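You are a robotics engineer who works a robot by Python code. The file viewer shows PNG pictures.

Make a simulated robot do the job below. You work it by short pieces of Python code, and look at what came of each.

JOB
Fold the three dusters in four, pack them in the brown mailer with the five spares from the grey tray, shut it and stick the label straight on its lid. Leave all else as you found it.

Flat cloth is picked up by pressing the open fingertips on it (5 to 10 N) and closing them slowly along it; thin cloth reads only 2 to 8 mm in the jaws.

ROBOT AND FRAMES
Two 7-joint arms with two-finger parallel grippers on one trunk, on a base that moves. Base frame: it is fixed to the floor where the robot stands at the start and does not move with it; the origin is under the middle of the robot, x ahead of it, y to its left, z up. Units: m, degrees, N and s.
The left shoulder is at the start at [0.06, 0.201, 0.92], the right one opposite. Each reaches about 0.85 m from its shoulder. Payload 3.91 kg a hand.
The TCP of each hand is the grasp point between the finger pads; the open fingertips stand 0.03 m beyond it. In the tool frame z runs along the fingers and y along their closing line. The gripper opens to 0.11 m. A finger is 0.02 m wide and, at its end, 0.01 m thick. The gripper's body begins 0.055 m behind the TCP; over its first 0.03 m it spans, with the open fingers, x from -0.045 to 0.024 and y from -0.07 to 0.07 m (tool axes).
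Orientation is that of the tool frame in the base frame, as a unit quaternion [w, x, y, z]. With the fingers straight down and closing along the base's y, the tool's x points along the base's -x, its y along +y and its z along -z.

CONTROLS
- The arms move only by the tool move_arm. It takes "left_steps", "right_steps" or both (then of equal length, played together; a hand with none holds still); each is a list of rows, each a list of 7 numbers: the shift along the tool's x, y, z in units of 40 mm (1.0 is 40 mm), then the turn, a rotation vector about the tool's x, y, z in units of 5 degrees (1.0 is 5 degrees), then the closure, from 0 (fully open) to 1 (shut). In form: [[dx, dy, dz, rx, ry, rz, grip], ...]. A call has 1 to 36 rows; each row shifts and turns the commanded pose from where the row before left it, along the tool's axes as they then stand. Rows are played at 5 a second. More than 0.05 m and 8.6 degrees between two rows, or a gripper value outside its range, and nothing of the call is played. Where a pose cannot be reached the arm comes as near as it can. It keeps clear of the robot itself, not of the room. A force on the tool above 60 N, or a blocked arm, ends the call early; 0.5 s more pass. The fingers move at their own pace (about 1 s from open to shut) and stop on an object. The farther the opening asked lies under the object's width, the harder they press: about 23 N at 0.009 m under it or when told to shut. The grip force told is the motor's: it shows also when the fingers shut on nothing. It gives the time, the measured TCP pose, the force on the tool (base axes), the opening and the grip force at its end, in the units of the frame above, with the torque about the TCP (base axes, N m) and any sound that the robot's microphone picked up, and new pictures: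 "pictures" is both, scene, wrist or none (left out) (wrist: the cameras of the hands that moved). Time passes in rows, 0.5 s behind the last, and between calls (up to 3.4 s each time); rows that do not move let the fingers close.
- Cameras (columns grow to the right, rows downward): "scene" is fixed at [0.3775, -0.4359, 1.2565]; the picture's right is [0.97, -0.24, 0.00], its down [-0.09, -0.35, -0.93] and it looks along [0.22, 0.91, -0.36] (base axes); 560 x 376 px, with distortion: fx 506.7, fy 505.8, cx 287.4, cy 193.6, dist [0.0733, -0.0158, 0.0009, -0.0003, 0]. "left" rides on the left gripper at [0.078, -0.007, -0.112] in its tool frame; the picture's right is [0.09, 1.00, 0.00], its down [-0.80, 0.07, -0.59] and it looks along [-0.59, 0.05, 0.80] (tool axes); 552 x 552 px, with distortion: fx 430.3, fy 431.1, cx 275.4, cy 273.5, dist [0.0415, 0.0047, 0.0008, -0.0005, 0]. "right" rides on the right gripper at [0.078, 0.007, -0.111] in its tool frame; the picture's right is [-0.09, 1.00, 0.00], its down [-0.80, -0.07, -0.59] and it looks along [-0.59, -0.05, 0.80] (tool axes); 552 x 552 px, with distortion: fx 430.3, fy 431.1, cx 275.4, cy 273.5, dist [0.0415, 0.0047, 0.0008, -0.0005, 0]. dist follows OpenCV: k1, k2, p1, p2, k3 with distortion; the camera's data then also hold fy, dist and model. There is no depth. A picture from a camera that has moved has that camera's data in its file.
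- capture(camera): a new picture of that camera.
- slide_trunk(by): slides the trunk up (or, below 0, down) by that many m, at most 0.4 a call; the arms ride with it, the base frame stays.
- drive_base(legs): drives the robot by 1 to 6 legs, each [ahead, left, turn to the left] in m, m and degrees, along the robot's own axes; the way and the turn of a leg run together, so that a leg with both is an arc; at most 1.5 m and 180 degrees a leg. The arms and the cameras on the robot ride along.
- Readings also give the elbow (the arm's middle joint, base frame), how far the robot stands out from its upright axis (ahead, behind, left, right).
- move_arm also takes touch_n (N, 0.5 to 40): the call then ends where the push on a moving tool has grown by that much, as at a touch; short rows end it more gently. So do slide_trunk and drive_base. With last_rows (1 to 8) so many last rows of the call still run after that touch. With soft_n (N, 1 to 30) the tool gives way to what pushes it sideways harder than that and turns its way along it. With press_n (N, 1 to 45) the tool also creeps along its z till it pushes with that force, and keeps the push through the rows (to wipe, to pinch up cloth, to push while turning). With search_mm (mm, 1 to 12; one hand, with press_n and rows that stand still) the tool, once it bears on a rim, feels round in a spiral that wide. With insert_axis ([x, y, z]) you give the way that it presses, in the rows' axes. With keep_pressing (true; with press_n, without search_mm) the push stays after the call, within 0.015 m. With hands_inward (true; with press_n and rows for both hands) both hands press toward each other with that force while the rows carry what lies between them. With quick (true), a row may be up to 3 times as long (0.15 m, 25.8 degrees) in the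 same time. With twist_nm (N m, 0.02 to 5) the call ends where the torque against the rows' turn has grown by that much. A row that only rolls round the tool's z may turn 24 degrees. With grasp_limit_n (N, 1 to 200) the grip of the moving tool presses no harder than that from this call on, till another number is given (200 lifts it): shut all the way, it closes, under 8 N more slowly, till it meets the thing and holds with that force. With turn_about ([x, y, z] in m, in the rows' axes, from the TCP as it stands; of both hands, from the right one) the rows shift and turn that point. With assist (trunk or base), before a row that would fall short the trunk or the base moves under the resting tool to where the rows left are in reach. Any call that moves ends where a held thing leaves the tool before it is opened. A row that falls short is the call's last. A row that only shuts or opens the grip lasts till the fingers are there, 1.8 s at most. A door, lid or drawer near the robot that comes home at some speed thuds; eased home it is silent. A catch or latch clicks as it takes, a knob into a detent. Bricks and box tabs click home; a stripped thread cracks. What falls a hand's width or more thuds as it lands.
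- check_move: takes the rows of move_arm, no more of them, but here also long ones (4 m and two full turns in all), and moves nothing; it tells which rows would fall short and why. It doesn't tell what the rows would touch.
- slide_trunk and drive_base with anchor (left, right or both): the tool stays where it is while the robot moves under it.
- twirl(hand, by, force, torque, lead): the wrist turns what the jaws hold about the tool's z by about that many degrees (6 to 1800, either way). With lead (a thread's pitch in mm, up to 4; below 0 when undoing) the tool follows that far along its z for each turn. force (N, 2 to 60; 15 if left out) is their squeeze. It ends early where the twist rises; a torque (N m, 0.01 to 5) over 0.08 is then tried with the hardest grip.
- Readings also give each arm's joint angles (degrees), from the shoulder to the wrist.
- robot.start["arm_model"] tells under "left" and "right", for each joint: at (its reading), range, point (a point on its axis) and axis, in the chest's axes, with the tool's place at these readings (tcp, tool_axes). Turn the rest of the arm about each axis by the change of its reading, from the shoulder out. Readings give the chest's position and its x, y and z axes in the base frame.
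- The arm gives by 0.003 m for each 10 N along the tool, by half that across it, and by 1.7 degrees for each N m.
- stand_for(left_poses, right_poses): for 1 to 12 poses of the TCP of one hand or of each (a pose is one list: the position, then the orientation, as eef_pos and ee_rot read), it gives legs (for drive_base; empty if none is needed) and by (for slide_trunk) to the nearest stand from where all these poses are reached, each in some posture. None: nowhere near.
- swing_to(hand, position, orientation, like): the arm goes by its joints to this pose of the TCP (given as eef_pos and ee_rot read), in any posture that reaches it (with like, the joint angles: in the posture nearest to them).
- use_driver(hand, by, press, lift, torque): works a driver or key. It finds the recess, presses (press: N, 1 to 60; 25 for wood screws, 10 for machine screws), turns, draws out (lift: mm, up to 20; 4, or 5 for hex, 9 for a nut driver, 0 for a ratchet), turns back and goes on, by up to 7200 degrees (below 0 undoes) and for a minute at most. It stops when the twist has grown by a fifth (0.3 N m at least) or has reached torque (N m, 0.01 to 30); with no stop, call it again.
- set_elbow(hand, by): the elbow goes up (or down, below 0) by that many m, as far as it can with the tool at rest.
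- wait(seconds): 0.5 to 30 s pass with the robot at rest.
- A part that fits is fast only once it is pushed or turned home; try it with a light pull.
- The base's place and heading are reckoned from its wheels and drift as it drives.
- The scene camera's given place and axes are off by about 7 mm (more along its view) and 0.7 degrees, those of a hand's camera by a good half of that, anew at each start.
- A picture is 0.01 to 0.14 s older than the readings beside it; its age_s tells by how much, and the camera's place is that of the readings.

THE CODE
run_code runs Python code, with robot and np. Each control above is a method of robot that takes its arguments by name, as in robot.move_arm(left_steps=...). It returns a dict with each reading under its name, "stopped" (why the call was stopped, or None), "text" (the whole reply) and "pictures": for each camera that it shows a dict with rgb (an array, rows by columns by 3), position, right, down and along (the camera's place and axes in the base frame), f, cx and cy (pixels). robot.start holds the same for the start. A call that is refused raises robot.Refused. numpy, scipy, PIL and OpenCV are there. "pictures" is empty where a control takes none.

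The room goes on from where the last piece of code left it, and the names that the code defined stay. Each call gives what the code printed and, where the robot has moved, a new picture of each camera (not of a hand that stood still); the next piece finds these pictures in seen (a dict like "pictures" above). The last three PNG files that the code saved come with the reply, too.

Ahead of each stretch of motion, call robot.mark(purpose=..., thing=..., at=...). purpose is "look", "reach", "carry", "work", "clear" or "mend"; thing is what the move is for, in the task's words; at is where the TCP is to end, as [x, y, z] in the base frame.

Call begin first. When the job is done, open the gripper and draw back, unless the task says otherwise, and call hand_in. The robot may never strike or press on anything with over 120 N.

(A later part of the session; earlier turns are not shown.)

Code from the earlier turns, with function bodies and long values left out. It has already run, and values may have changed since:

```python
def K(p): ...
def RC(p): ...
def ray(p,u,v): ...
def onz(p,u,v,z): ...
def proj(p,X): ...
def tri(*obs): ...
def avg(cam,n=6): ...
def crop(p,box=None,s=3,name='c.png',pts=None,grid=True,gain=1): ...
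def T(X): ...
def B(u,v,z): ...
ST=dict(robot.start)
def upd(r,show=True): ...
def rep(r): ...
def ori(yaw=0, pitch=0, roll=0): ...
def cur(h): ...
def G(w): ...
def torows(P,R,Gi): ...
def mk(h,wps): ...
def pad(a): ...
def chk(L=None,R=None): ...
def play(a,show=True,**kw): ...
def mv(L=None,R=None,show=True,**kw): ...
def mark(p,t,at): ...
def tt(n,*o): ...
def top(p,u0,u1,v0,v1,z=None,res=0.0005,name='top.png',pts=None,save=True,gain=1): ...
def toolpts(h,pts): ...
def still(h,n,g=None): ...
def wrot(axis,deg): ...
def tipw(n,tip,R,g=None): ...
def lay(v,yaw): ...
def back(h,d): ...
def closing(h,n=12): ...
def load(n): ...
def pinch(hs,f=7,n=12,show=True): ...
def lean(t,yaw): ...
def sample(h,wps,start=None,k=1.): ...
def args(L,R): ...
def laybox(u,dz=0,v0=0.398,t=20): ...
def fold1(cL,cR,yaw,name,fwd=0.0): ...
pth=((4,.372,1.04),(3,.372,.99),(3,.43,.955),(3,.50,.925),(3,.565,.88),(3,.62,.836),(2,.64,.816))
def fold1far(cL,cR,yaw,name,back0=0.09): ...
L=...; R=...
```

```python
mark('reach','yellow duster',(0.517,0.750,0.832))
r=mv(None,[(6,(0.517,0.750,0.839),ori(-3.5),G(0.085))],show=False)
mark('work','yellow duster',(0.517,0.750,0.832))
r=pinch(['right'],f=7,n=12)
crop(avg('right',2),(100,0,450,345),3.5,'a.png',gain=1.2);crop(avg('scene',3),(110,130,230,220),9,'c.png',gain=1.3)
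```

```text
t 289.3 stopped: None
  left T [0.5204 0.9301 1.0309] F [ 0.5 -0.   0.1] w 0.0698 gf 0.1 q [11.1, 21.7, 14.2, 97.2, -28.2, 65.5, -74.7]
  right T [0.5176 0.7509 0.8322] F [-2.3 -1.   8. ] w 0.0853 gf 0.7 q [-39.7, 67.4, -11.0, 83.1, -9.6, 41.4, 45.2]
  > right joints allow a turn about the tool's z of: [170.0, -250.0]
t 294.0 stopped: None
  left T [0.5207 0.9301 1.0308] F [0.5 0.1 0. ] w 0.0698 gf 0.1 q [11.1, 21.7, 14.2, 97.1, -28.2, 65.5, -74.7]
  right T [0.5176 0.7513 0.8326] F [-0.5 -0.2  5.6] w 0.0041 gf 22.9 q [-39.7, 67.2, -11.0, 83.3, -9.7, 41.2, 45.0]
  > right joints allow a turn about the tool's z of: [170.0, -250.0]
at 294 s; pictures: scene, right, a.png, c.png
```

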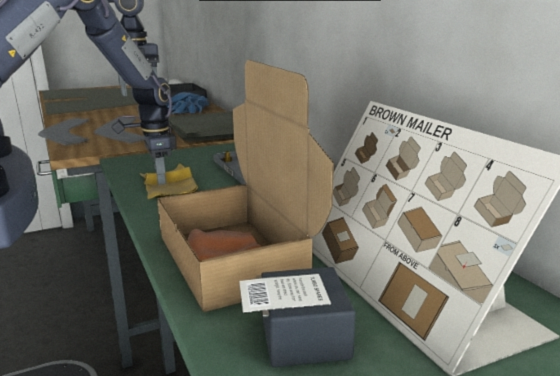

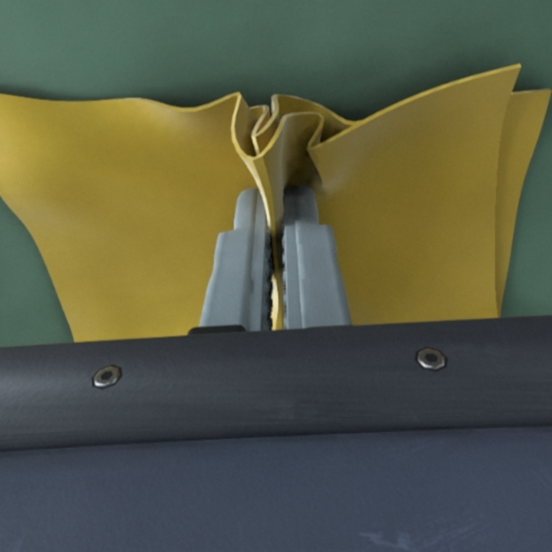

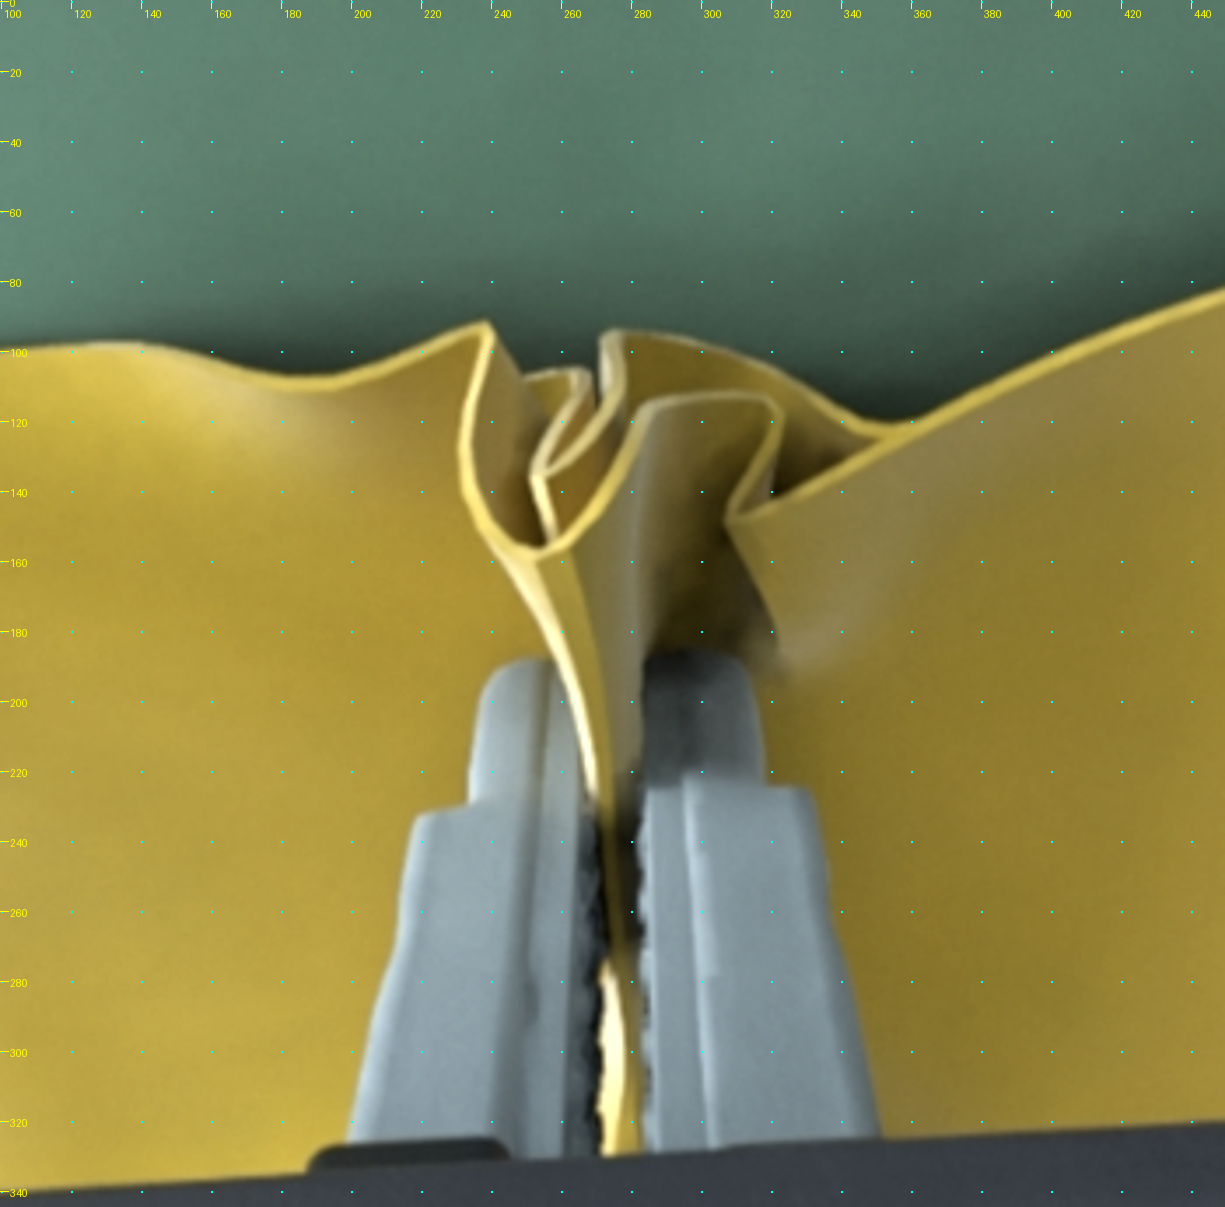

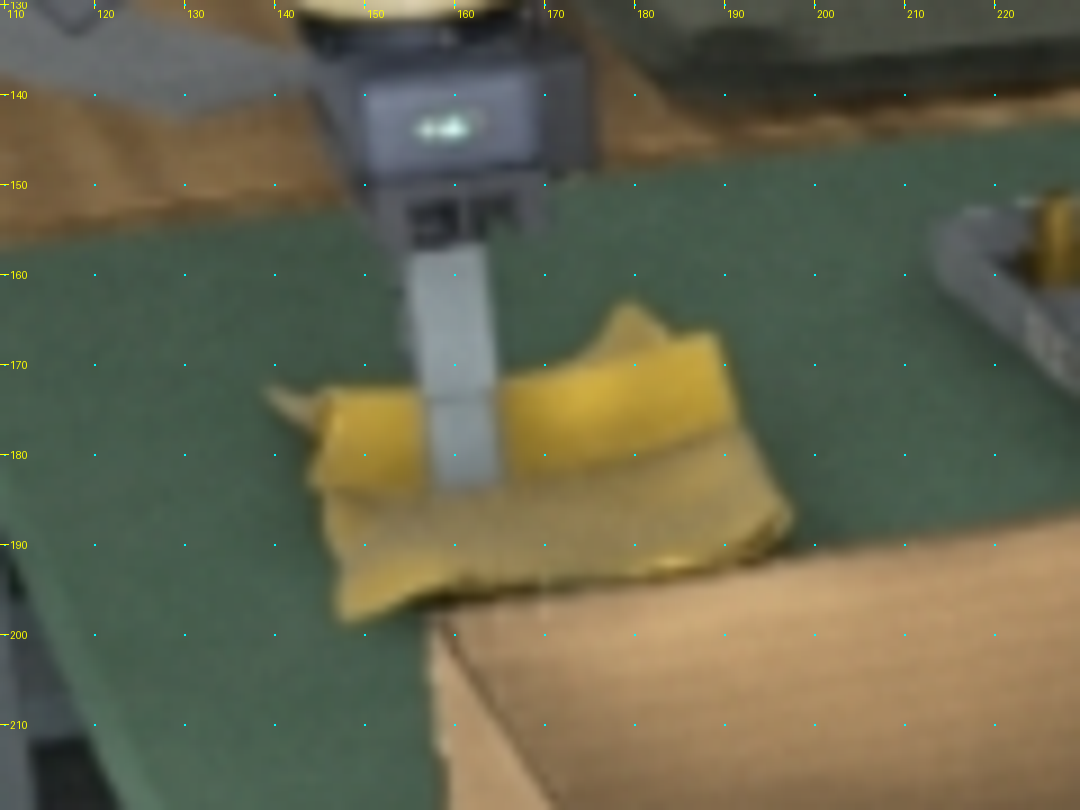

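```python
mark('carry','yellow duster',(0.51,0.28,0.87))
r=mv(None,[(8,(0.517,0.750,0.925),None,None)])
crop(avg('right',2),(100,0,450,345),3,'a.png',gain=1.0);crop(avg('scene',2),(110,110,230,220),8,'c.png',gain=1.3)
```

```text
t 296.6 stopped: None
  left T [0.5209 0.9302 1.0307] F [0.6 0.2 0.1] w 0.0698 gf 0.0 q [11.1, 21.6, 14.2, 97.2, -28.1, 65.5, -74.7]
  right T [0.5168 0.7485 0.9212] F [-0.2 -0.2 -0.2] w 0.004 gf 23.2 q [-42.4, 56.8, -10.9, 83.7, -9.3, 51.6, 44.5]
  > right joints allow a turn about the tool's z of: [170.0, -250.0]
at 297 s; pictures: scene, right, a.png, c.png
```

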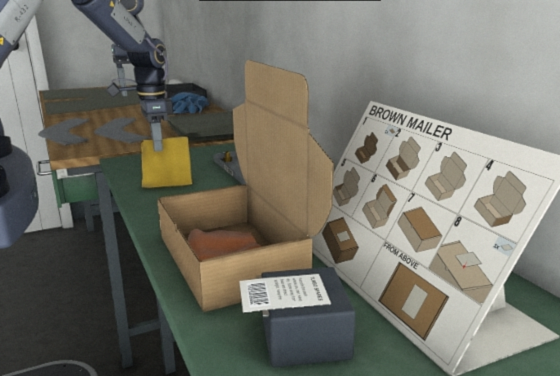

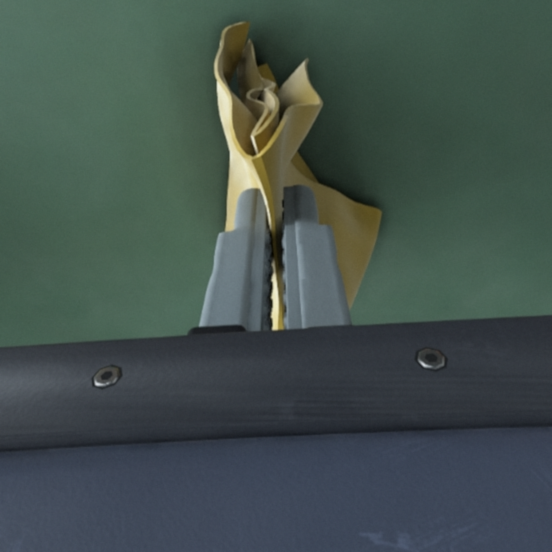

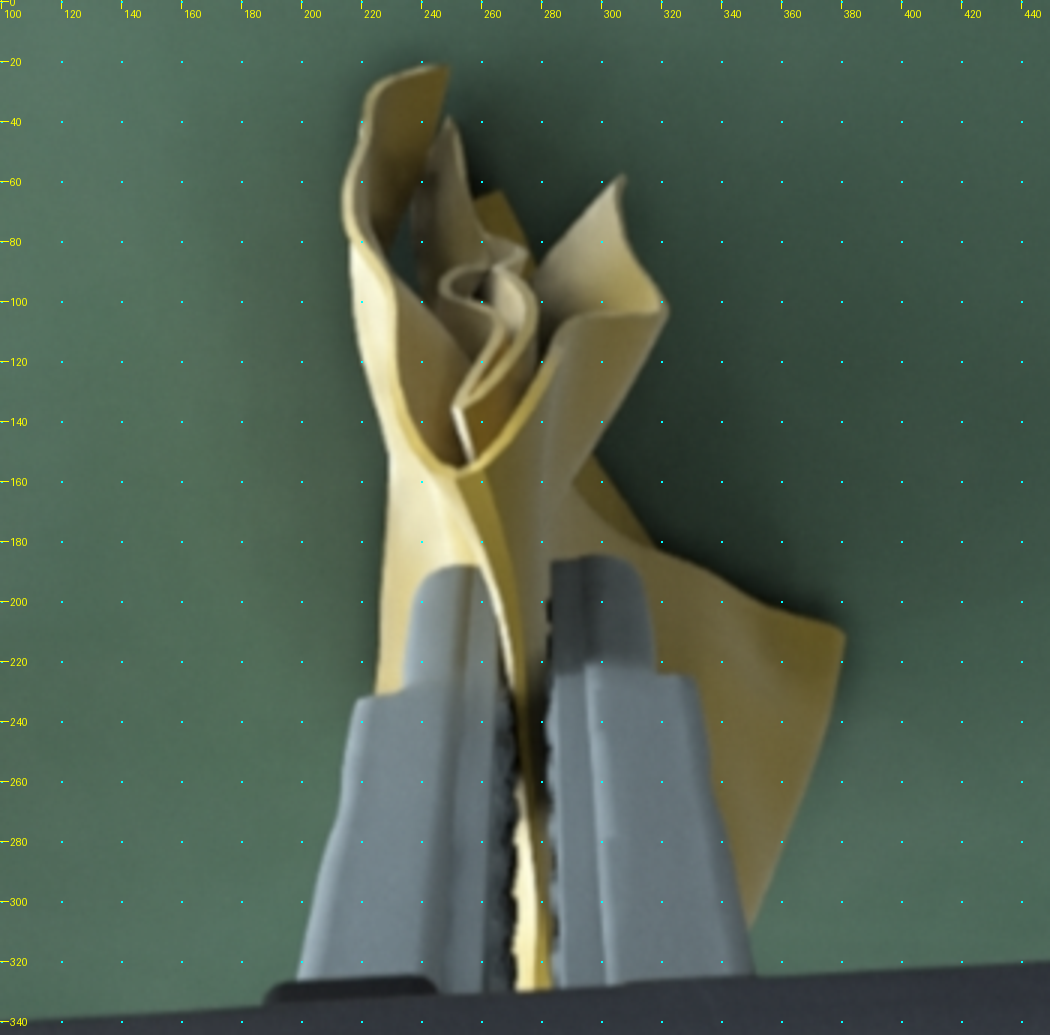

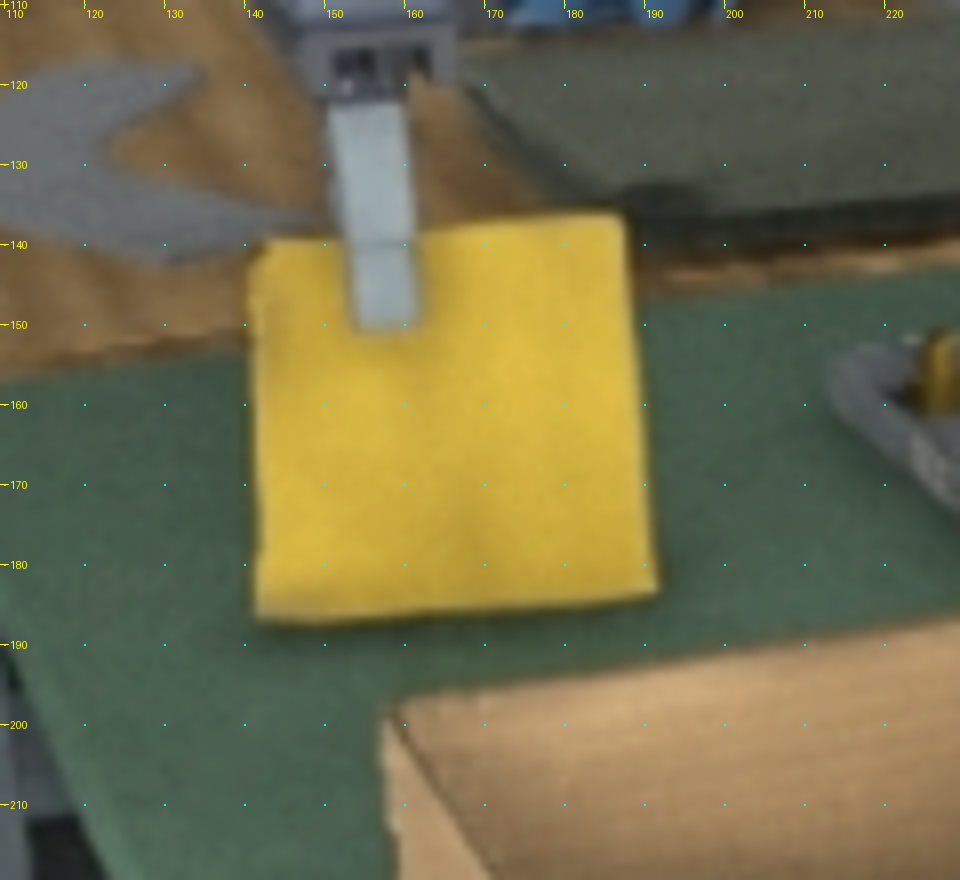

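```python
def laybox2(u,v0,z0,t=25):
    return [tipw(n,(u,v0+dv,z0+dz),wrot((1,0,0),t*s)@ori(0)) for n,dv,dz,s in ((6,0,.125,0),(3,-.017,.096,.15),(3,-.044,.066,.45),(3,-.071,.038,.75),(3,-.093,.013,1))]
R=[(5,(0.515,0.71,1.005),None,None),(8,(0.513,0.50,1.045),ori(0),None),(5,(0.513,0.405,1.035),ori(0),None)]+laybox2(0.513,0.392,0.82)
chk(None,R)
mark('carry','yellow duster',R[-1][1])
r=mv(None,R[:3],show=False)
crop(avg('scene',1),(140,90,330,320),4,'a.png',gain=1.2)
r=mv(None,R[3:])
crop(avg('scene',1),(140,150,330,320),5,'c.png',gain=1.4)
```

```text
right_steps 36 max step 0.032 2.5
every row is in reach
t 305.6 stopped: None
  left T [0.5213 0.9286 1.0312] F [0.5 0.1 0. ] w 0.0698 gf 0.0 q [11.1, 21.7, 14.2, 97.0, -28.1, 65.6, -74.7]
  right T [0.5133 0.2881 0.8599] F [-0.4 -0.2 -0.5] w 0.0039 gf 22.8 q [29.7, 42.5, -5.7, 85.1, 9.5, 56.0, -40.3]
  > right joints allow a turn about the tool's z of: [240.0, -180.0]
at 306 s; pictures: scene, right, a.png, c.png
```

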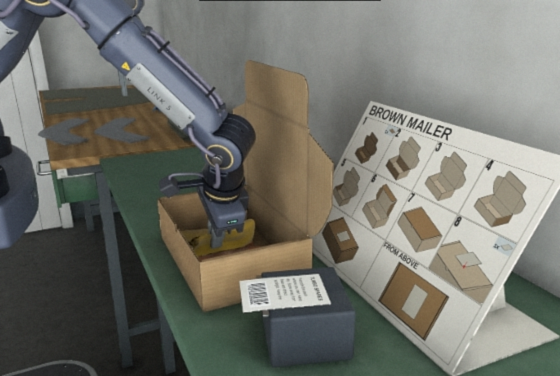

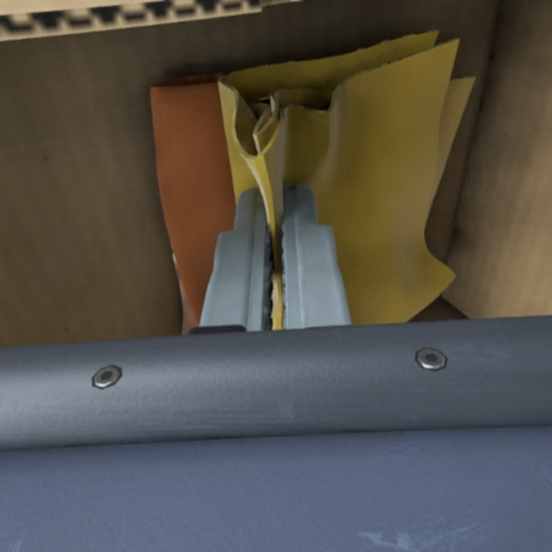

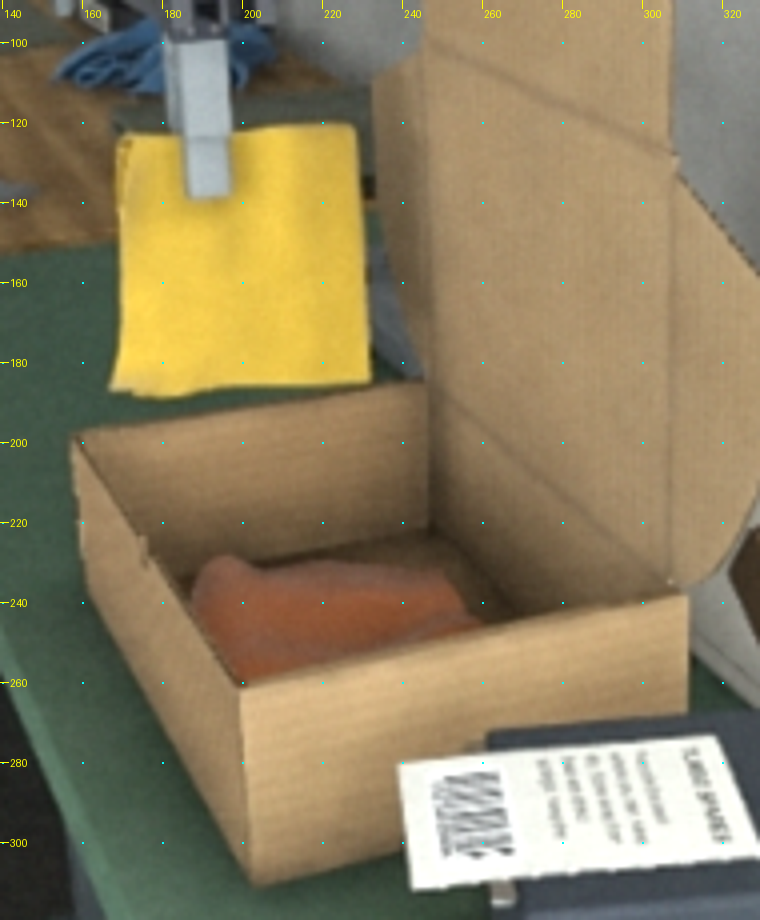

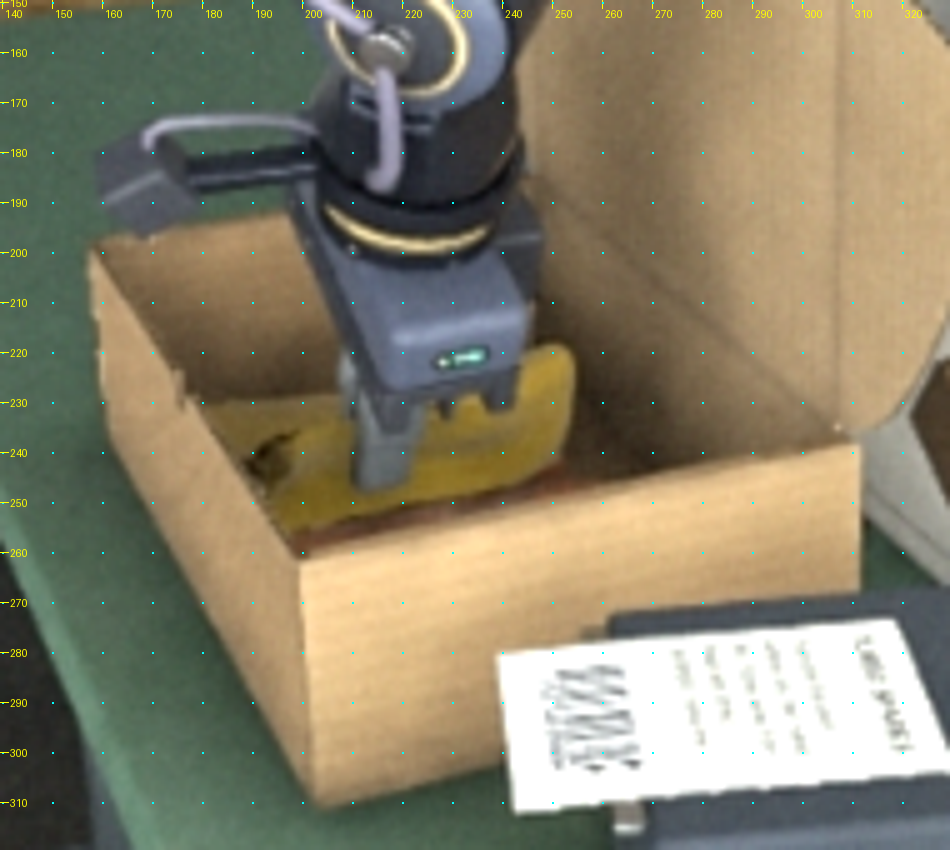

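```python
p0,Rt=cur('right')
R=[(3,p0+[0,-0.014,0.001],None,None),(2,None,None,G(0.02)),(4,p0+[0,-0.048,0.032],None,G(0.022)),(3,p0+[0,-0.048,0.075],None,None),(7,(0.50,0.33,1.0),ori(0),G(0.07))]
mark('clear','yellow duster',(0.50,0.33,1.0))
r=mv(None,R)
p=avg('right',2);top(p,0.42,0.66,0.14,0.46,z=0.825,name='a.png',res=.0003,gain=1.3)
crop(avg('scene',2),(140,170,330,320),5,'c.png',gain=1.3)
```

```text
t 310.5 stopped: None
  left T [0.5214 0.9288 1.031 ] F [ 0.5 -0.   0.1] w 0.0698 gf 0.0 q [11.1, 21.8, 14.2, 97.0, -28.2, 65.6, -74.7]
  right T [0.5006 0.3297 1.0003] F [-0.  -0.1  0.2] w 0.0698 gf 0.1 q [2.7, 21.0, -13.1, 98.1, -17.1, 57.4, -6.6]
  > right joints allow a turn about the tool's z of: [240.0, -180.0]
at 310 s; pictures: scene, right, a.png, c.png
```

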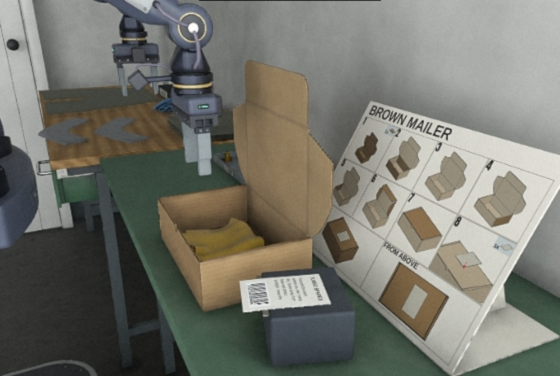

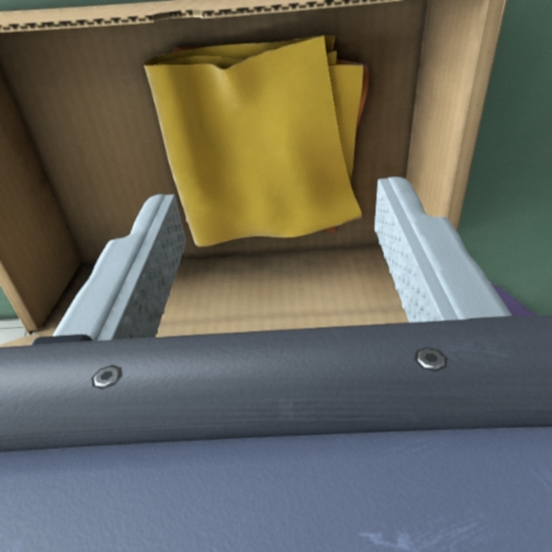

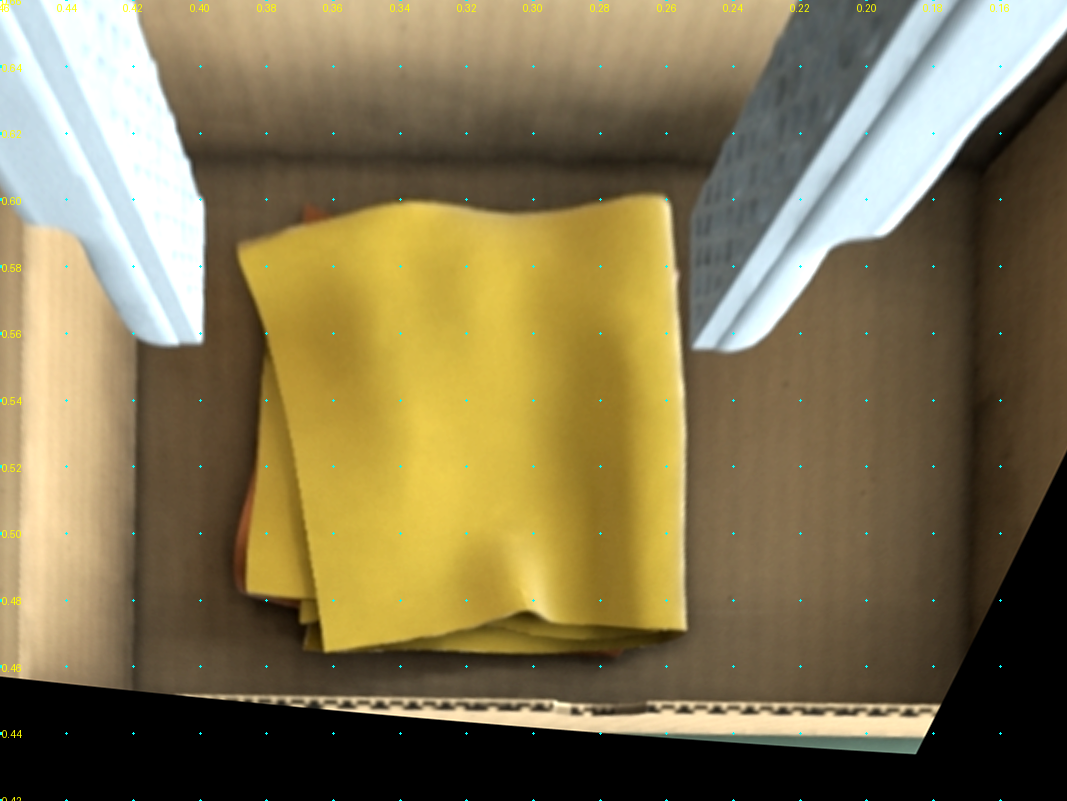

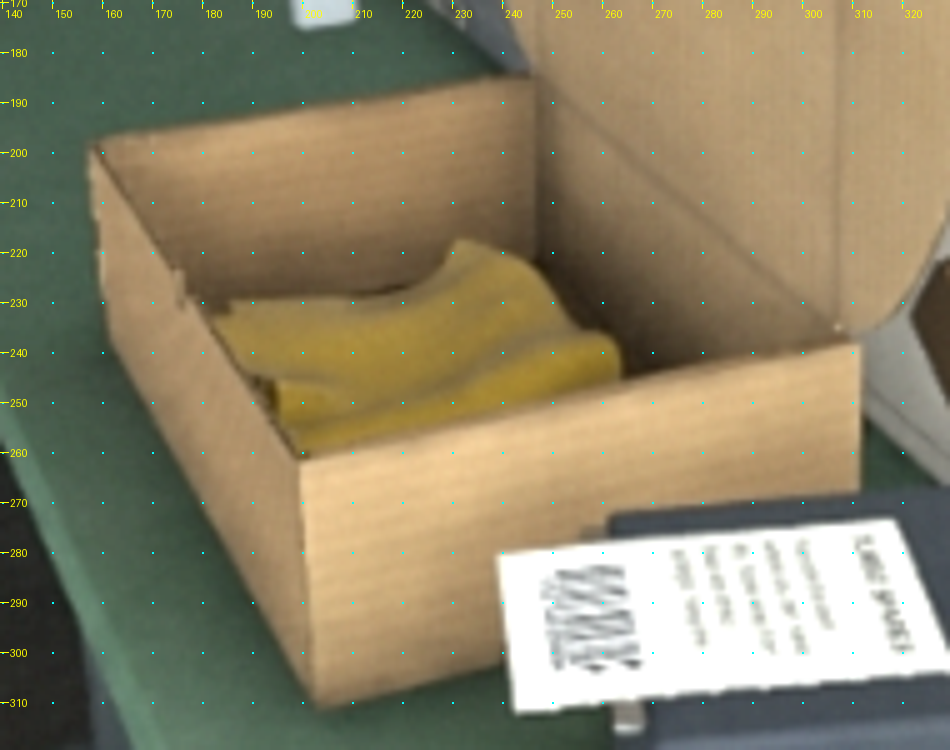

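```python
L=[(12,(0.70,0.63,0.96),ori(-28,25),G(0.06))]
chk(L,None)
mark('reach','purple duster',(0.78,0.55,0.85))
r=mv(L,None)
P1=avg('left',3);crop(P1,(60,0,460,345),3.4,'a.png',gain=1.5)
top(P1,0.62,0.92,0.42,0.66,z=0.81,name='b.png',res=.0003,gain=1.6)
```

```text
left_steps 12 max step 0.0388 5.550000000000001
every row is in reach
t 313.5 stopped: None
  left T [0.7003 0.6296 0.9595] F [0.4 0.2 0.3] w 0.0608 gf 0.1 q [-23.2, 58.8, -1.0, 66.6, -23.5, 39.0, 7.8]
  right T [0.5002 0.3286 0.9999] F [-0.1 -0.2 -0.3] w 0.0698 gf 0.1 q [2.7, 20.9, -13.1, 98.3, -17.1, 57.3, -6.6]
  > left joints allow a turn about the tool's z of: [200.0, -200.0]
at 313 s; pictures: scene, left, a.png, b.png
```

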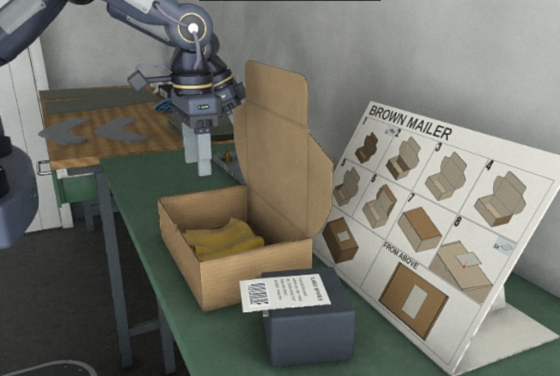

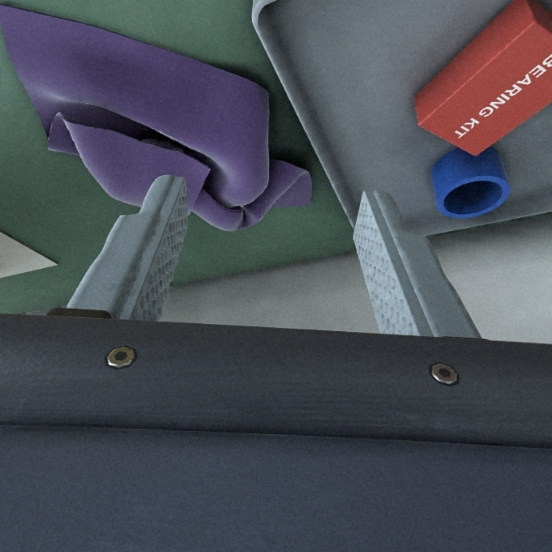

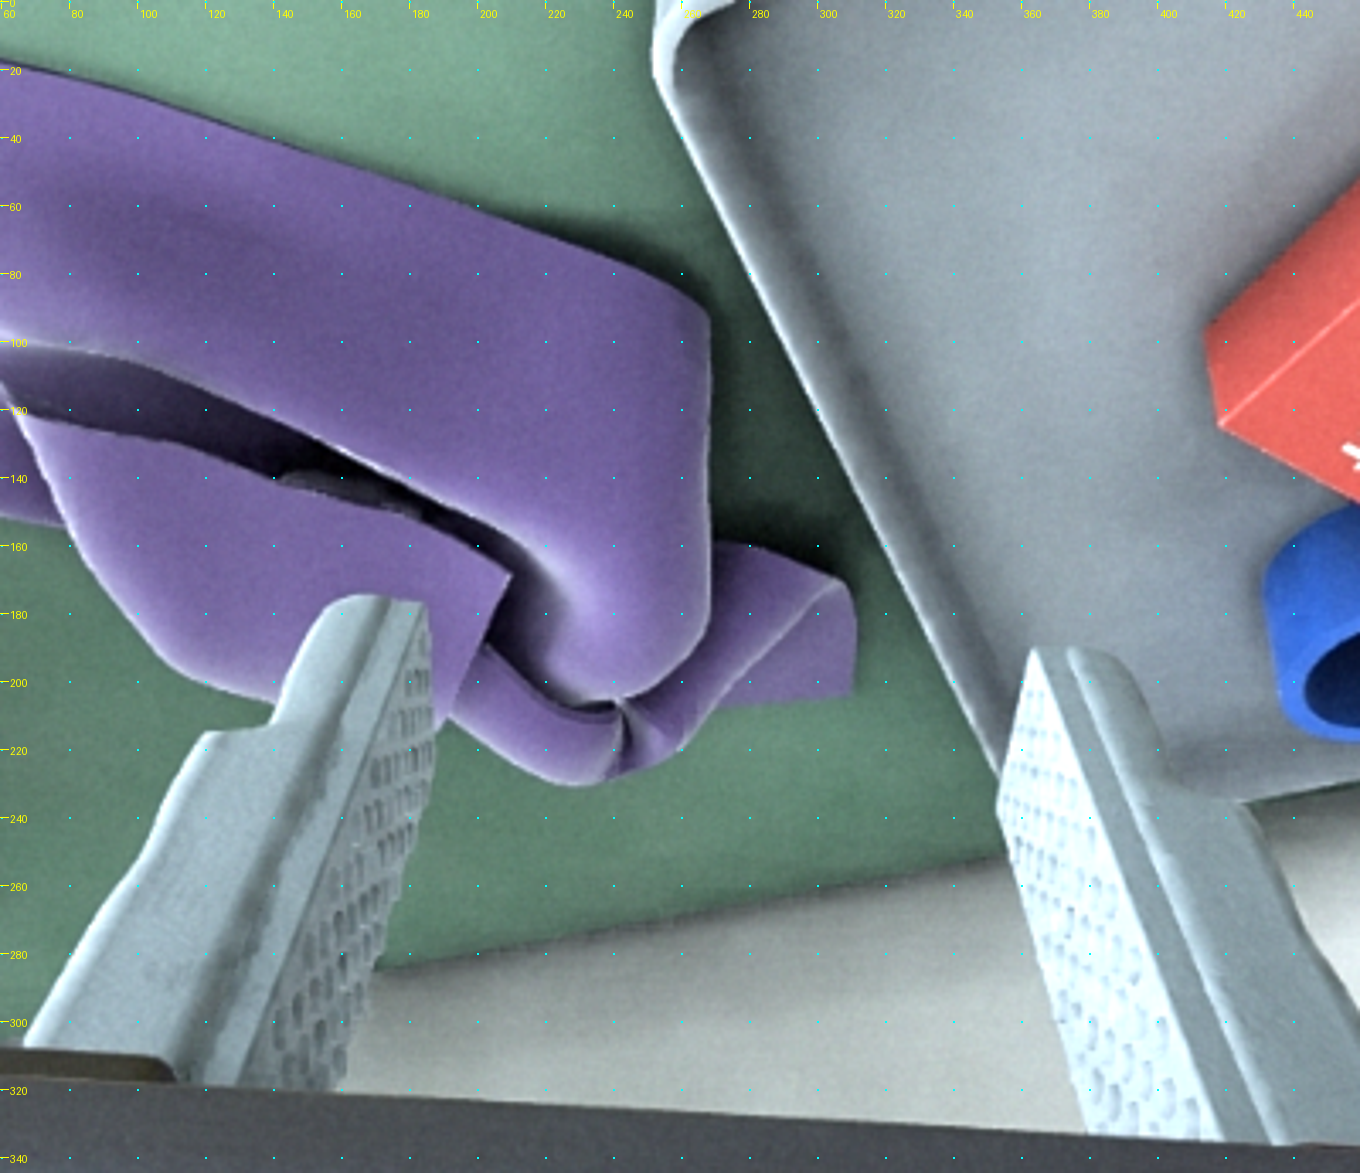

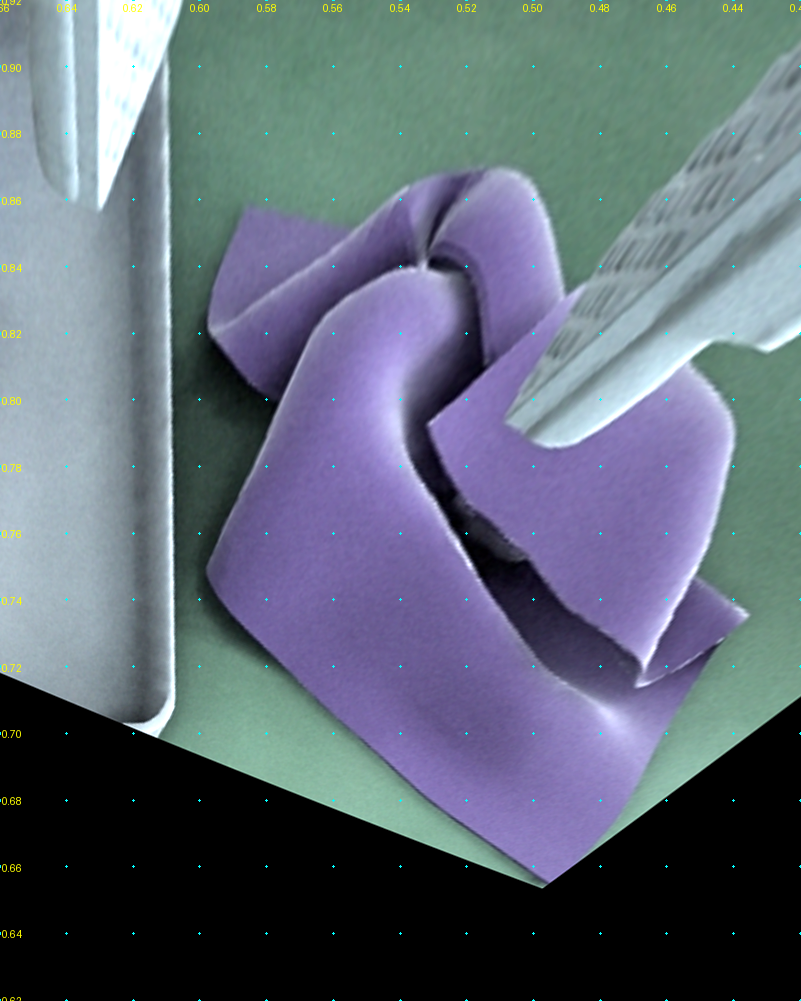

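```python
print(T(onz(P1,0,4,0.802)))
Rp=ori(-90,35)
L=[tipw(6,(0.69,0.555,0.895),ori(-75,33),G(0.045)),tipw(4,(0.684,0.515,0.85),Rp,G(0.04))]
chk(L,None)
mark('reach','purple duster',tipw(1,(0.684,0.497,0.807),Rp)[1])
r=mv(L,None)
P2=avg('left',2);top(P2,0.60,0.78,0.42,0.60,z=0.802,name='b.png',res=.00025,gain=1.5)
```

```text
[0.6574 0.489  0.802 ]
left_steps 10 max step 0.018000000000000002 7.95
every row is in reach
t 316.9 stopped: None
  left T [0.6834 0.5332 0.8755] F [ 0.5 -0.1  0. ] w 0.0398 gf 0.1 q [-7.3, 82.6, 33.2, 43.9, -22.8, 53.4, -64.8]
  right T [0.5002 0.3285 0.9998] F [-0.1 -0.3 -0.2] w 0.0698 gf 0.0 q [2.7, 20.8, -13.1, 98.3, -17.1, 57.3, -6.6]
  > left joints allow a turn about the tool's z of: [110.0, -260.0]
at 317 s; pictures: scene, left, b.png
```

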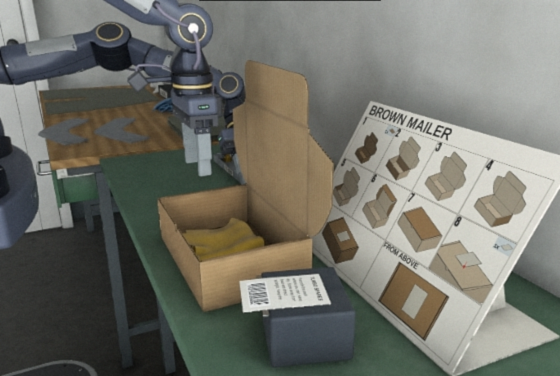

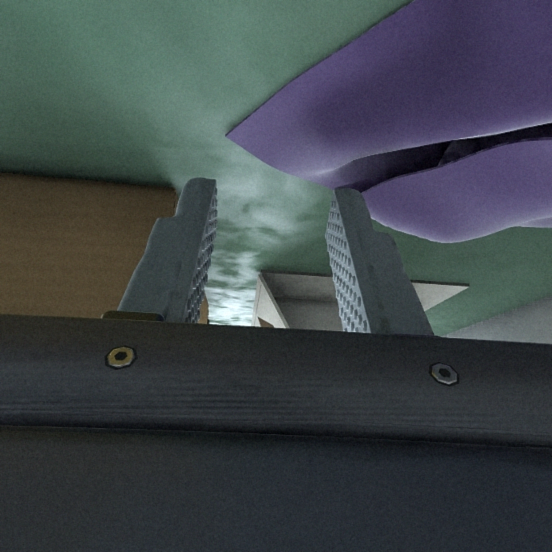

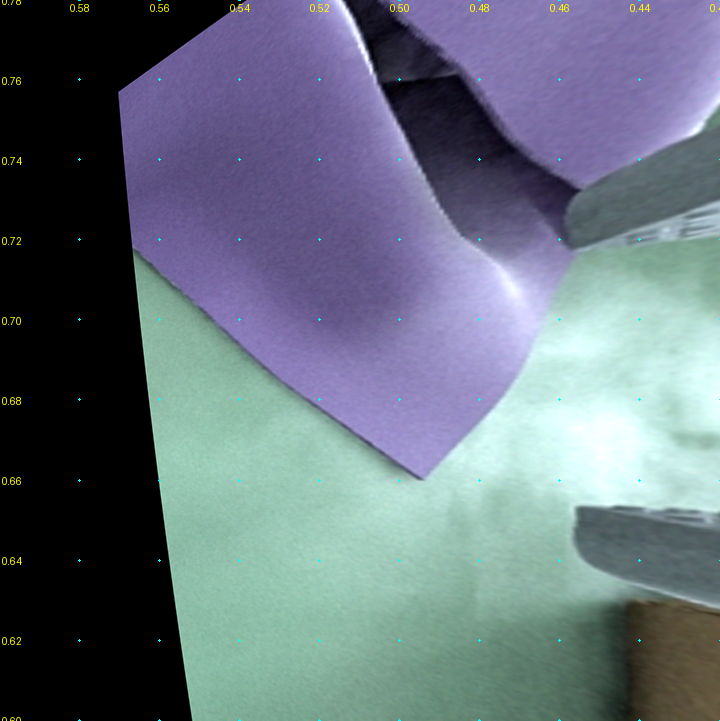

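```python
r=mv([tipw(5,(0.687,0.489,0.813),Rp,G(0.04))],None,show=False)
mark('work','purple duster',(0.687,0.506,0.832))
ax=[float(x) for x in Rp.T@np.array([0,0,-1.])]
r=play(dict(left_steps=still('left',4)),press_n=6,insert_axis=ax)
r=play(dict(left_steps=closing('left',6)),press_n=6,insert_axis=ax)
```

```text
t 319.3 stopped: None
  left T [0.6873 0.5061 0.8314] F [-0.4  0.1  7.8] w 0.0396 gf 0.1 q [-10.4, 91.0, 33.0, 34.5, -22.6, 53.2, -67.1]
  right T [0.4999 0.3285 1.    ] F [-0.3 -0.1 -0.3] w 0.0698 gf 0.1 q [2.7, 20.9, -13.1, 98.3, -17.1, 57.3, -6.7]
  > left joints allow a turn about the tool's z of: [110.0, -250.0]
t 323.5 stopped: None
  left T [0.6888 0.5062 0.8315] F [ 1.4 -0.   5.6] w 0.0027 gf 18.7 q [-10.6, 91.4, 33.1, 33.3, -22.5, 54.1, -67.6]
  right T [0.5    0.3284 0.9999] F [-0.4 -0.3 -0.2] w 0.0698 gf 0.1 q [2.7, 20.9, -13.1, 98.3, -17.1, 57.4, -6.7]
  > left joints allow a turn about the tool's z of: [110.0, -250.0]
at 324 s; pictures: scene, left
```

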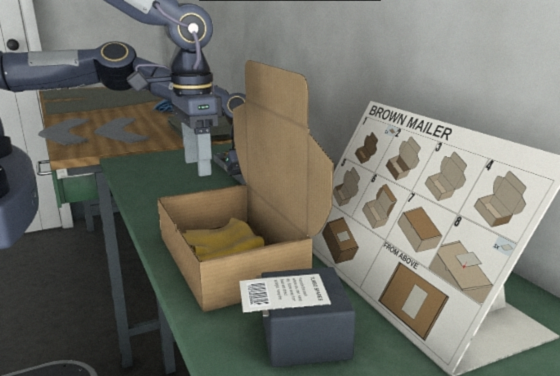

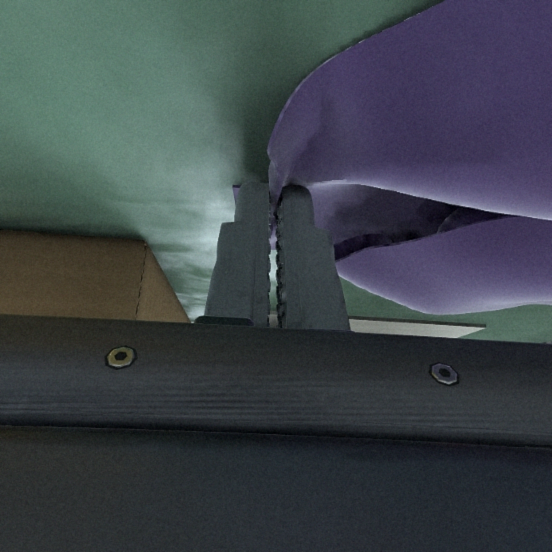

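```python
L=[tipw(4,(0.685,0.53,0.87),Rp),tipw(6,(0.67,0.56,1.02),Rp),tipw(5,(0.63,0.58,1.13),ori(-90,28)),tipw(6,(0.55,0.62,1.16),ori(-90,15))]
R=[(10,None,None,None),(11,(0.42,0.40,1.0),ori(45),None)]
chk(L,R)
mark('carry','purple duster',L[-1][1])
r=mv(L,R)
crop(avg('scene',1),(100,10,260,220),5,'c.png',gain=1.5)
```

```text
left_steps 21 max step 0.027999999999999997 2.15
right_steps 21 max step 0.013600000000000001 4.1
every row is in reach
t 328.2 stopped: None
  left T [0.5486 0.6275 1.1867] F [0.4 0.3 0.1] w 0.0027 gf 18.5 q [-17.0, 40.0, 32.1, 61.7, -24.0, 86.9, -43.9]
  right T [0.4205 0.401  1.0006] F [-0.3 -0.  -0.3] w 0.0698 gf 0.0 q [-0.5, 9.6, -4.7, 118.2, -24.3, 53.3, -34.4]
  > left joints allow a turn about the tool's z of: [140.0, -240.0]
  > right joints allow a turn about the tool's z of: [210.0, -140.0]
at 329 s; pictures: scene, right, left, c.png
```

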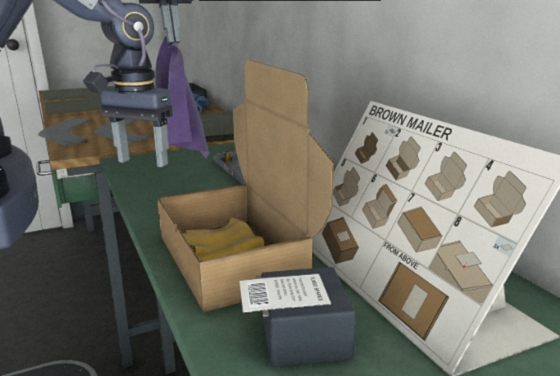

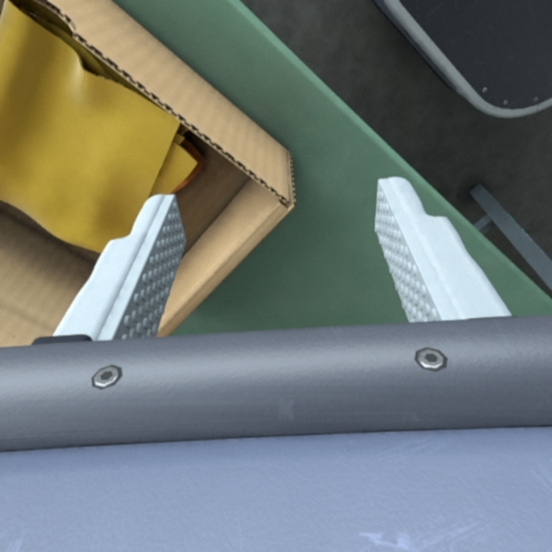

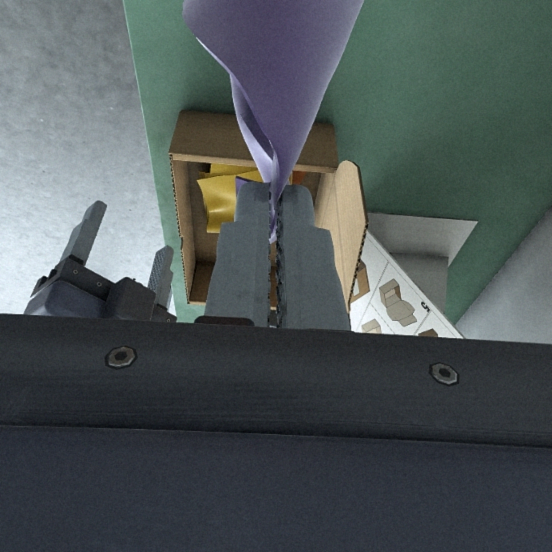

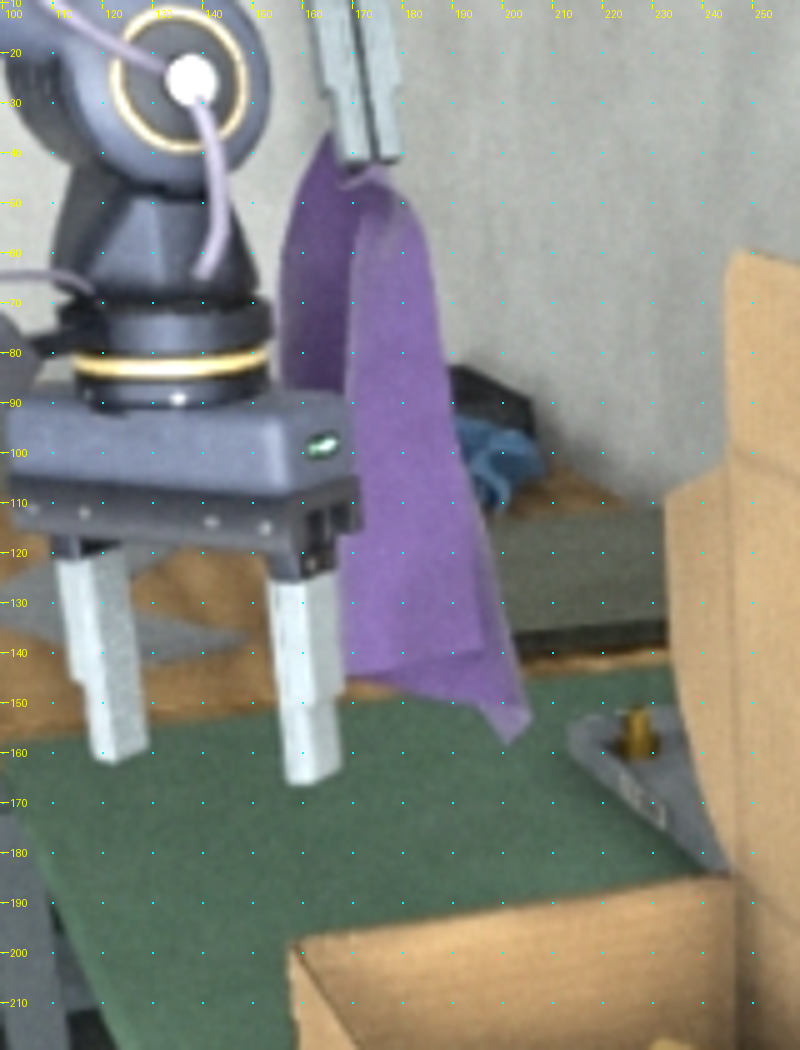

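```python
L=[tipw(3,(0.55,0.645,1.115),ori(-90,15)),tipw(5,(0.55,0.77,1.0),ori(-90,20)),tipw(5,(0.55,0.89,0.885),ori(-90,25)),tipw(4,(0.55,0.965,0.83),ori(-90,28))]
R=[(7,None,None,None),(10,(0.52,0.62,1.02),ori(70),G(0.08))]
chk(L,R)
mark('work','purple duster',L[-1][1])
r=mv(L,R)
P3=avg('right',2);top(P3,0.38,0.74,0.54,1.0,z=0.804,name='b.png',res=.0004,gain=1.5)
crop(avg('scene',2),(100,120,240,220),8,'c.png',gain=1.5)
```

```text
left_steps 17 max step 0.0388 1.0
right_steps 17 max step 0.0332 2.55
every row is in reach
t 335.7 stopped: None
  left T [0.5504 0.9782 0.8555] F [0.3 0.  0.2] w 0.0027 gf 19.0 q [44.8, 48.9, 29.6, 86.6, -18.2, 53.3, -101.8]
  right T [0.5189 0.6203 1.019 ] F [-0.  -0.2 -0.2] w 0.0808 gf 0.1 q [-20.2, 35.5, 8.1, 92.6, -25.5, 64.1, -30.0]
  > left joints allow a turn about the tool's z of: [100.0, -320.0]
  > right joints allow a turn about the tool's z of: [270.0, -160.0]
at 336 s; pictures: scene, right, left, b.png, c.png
```

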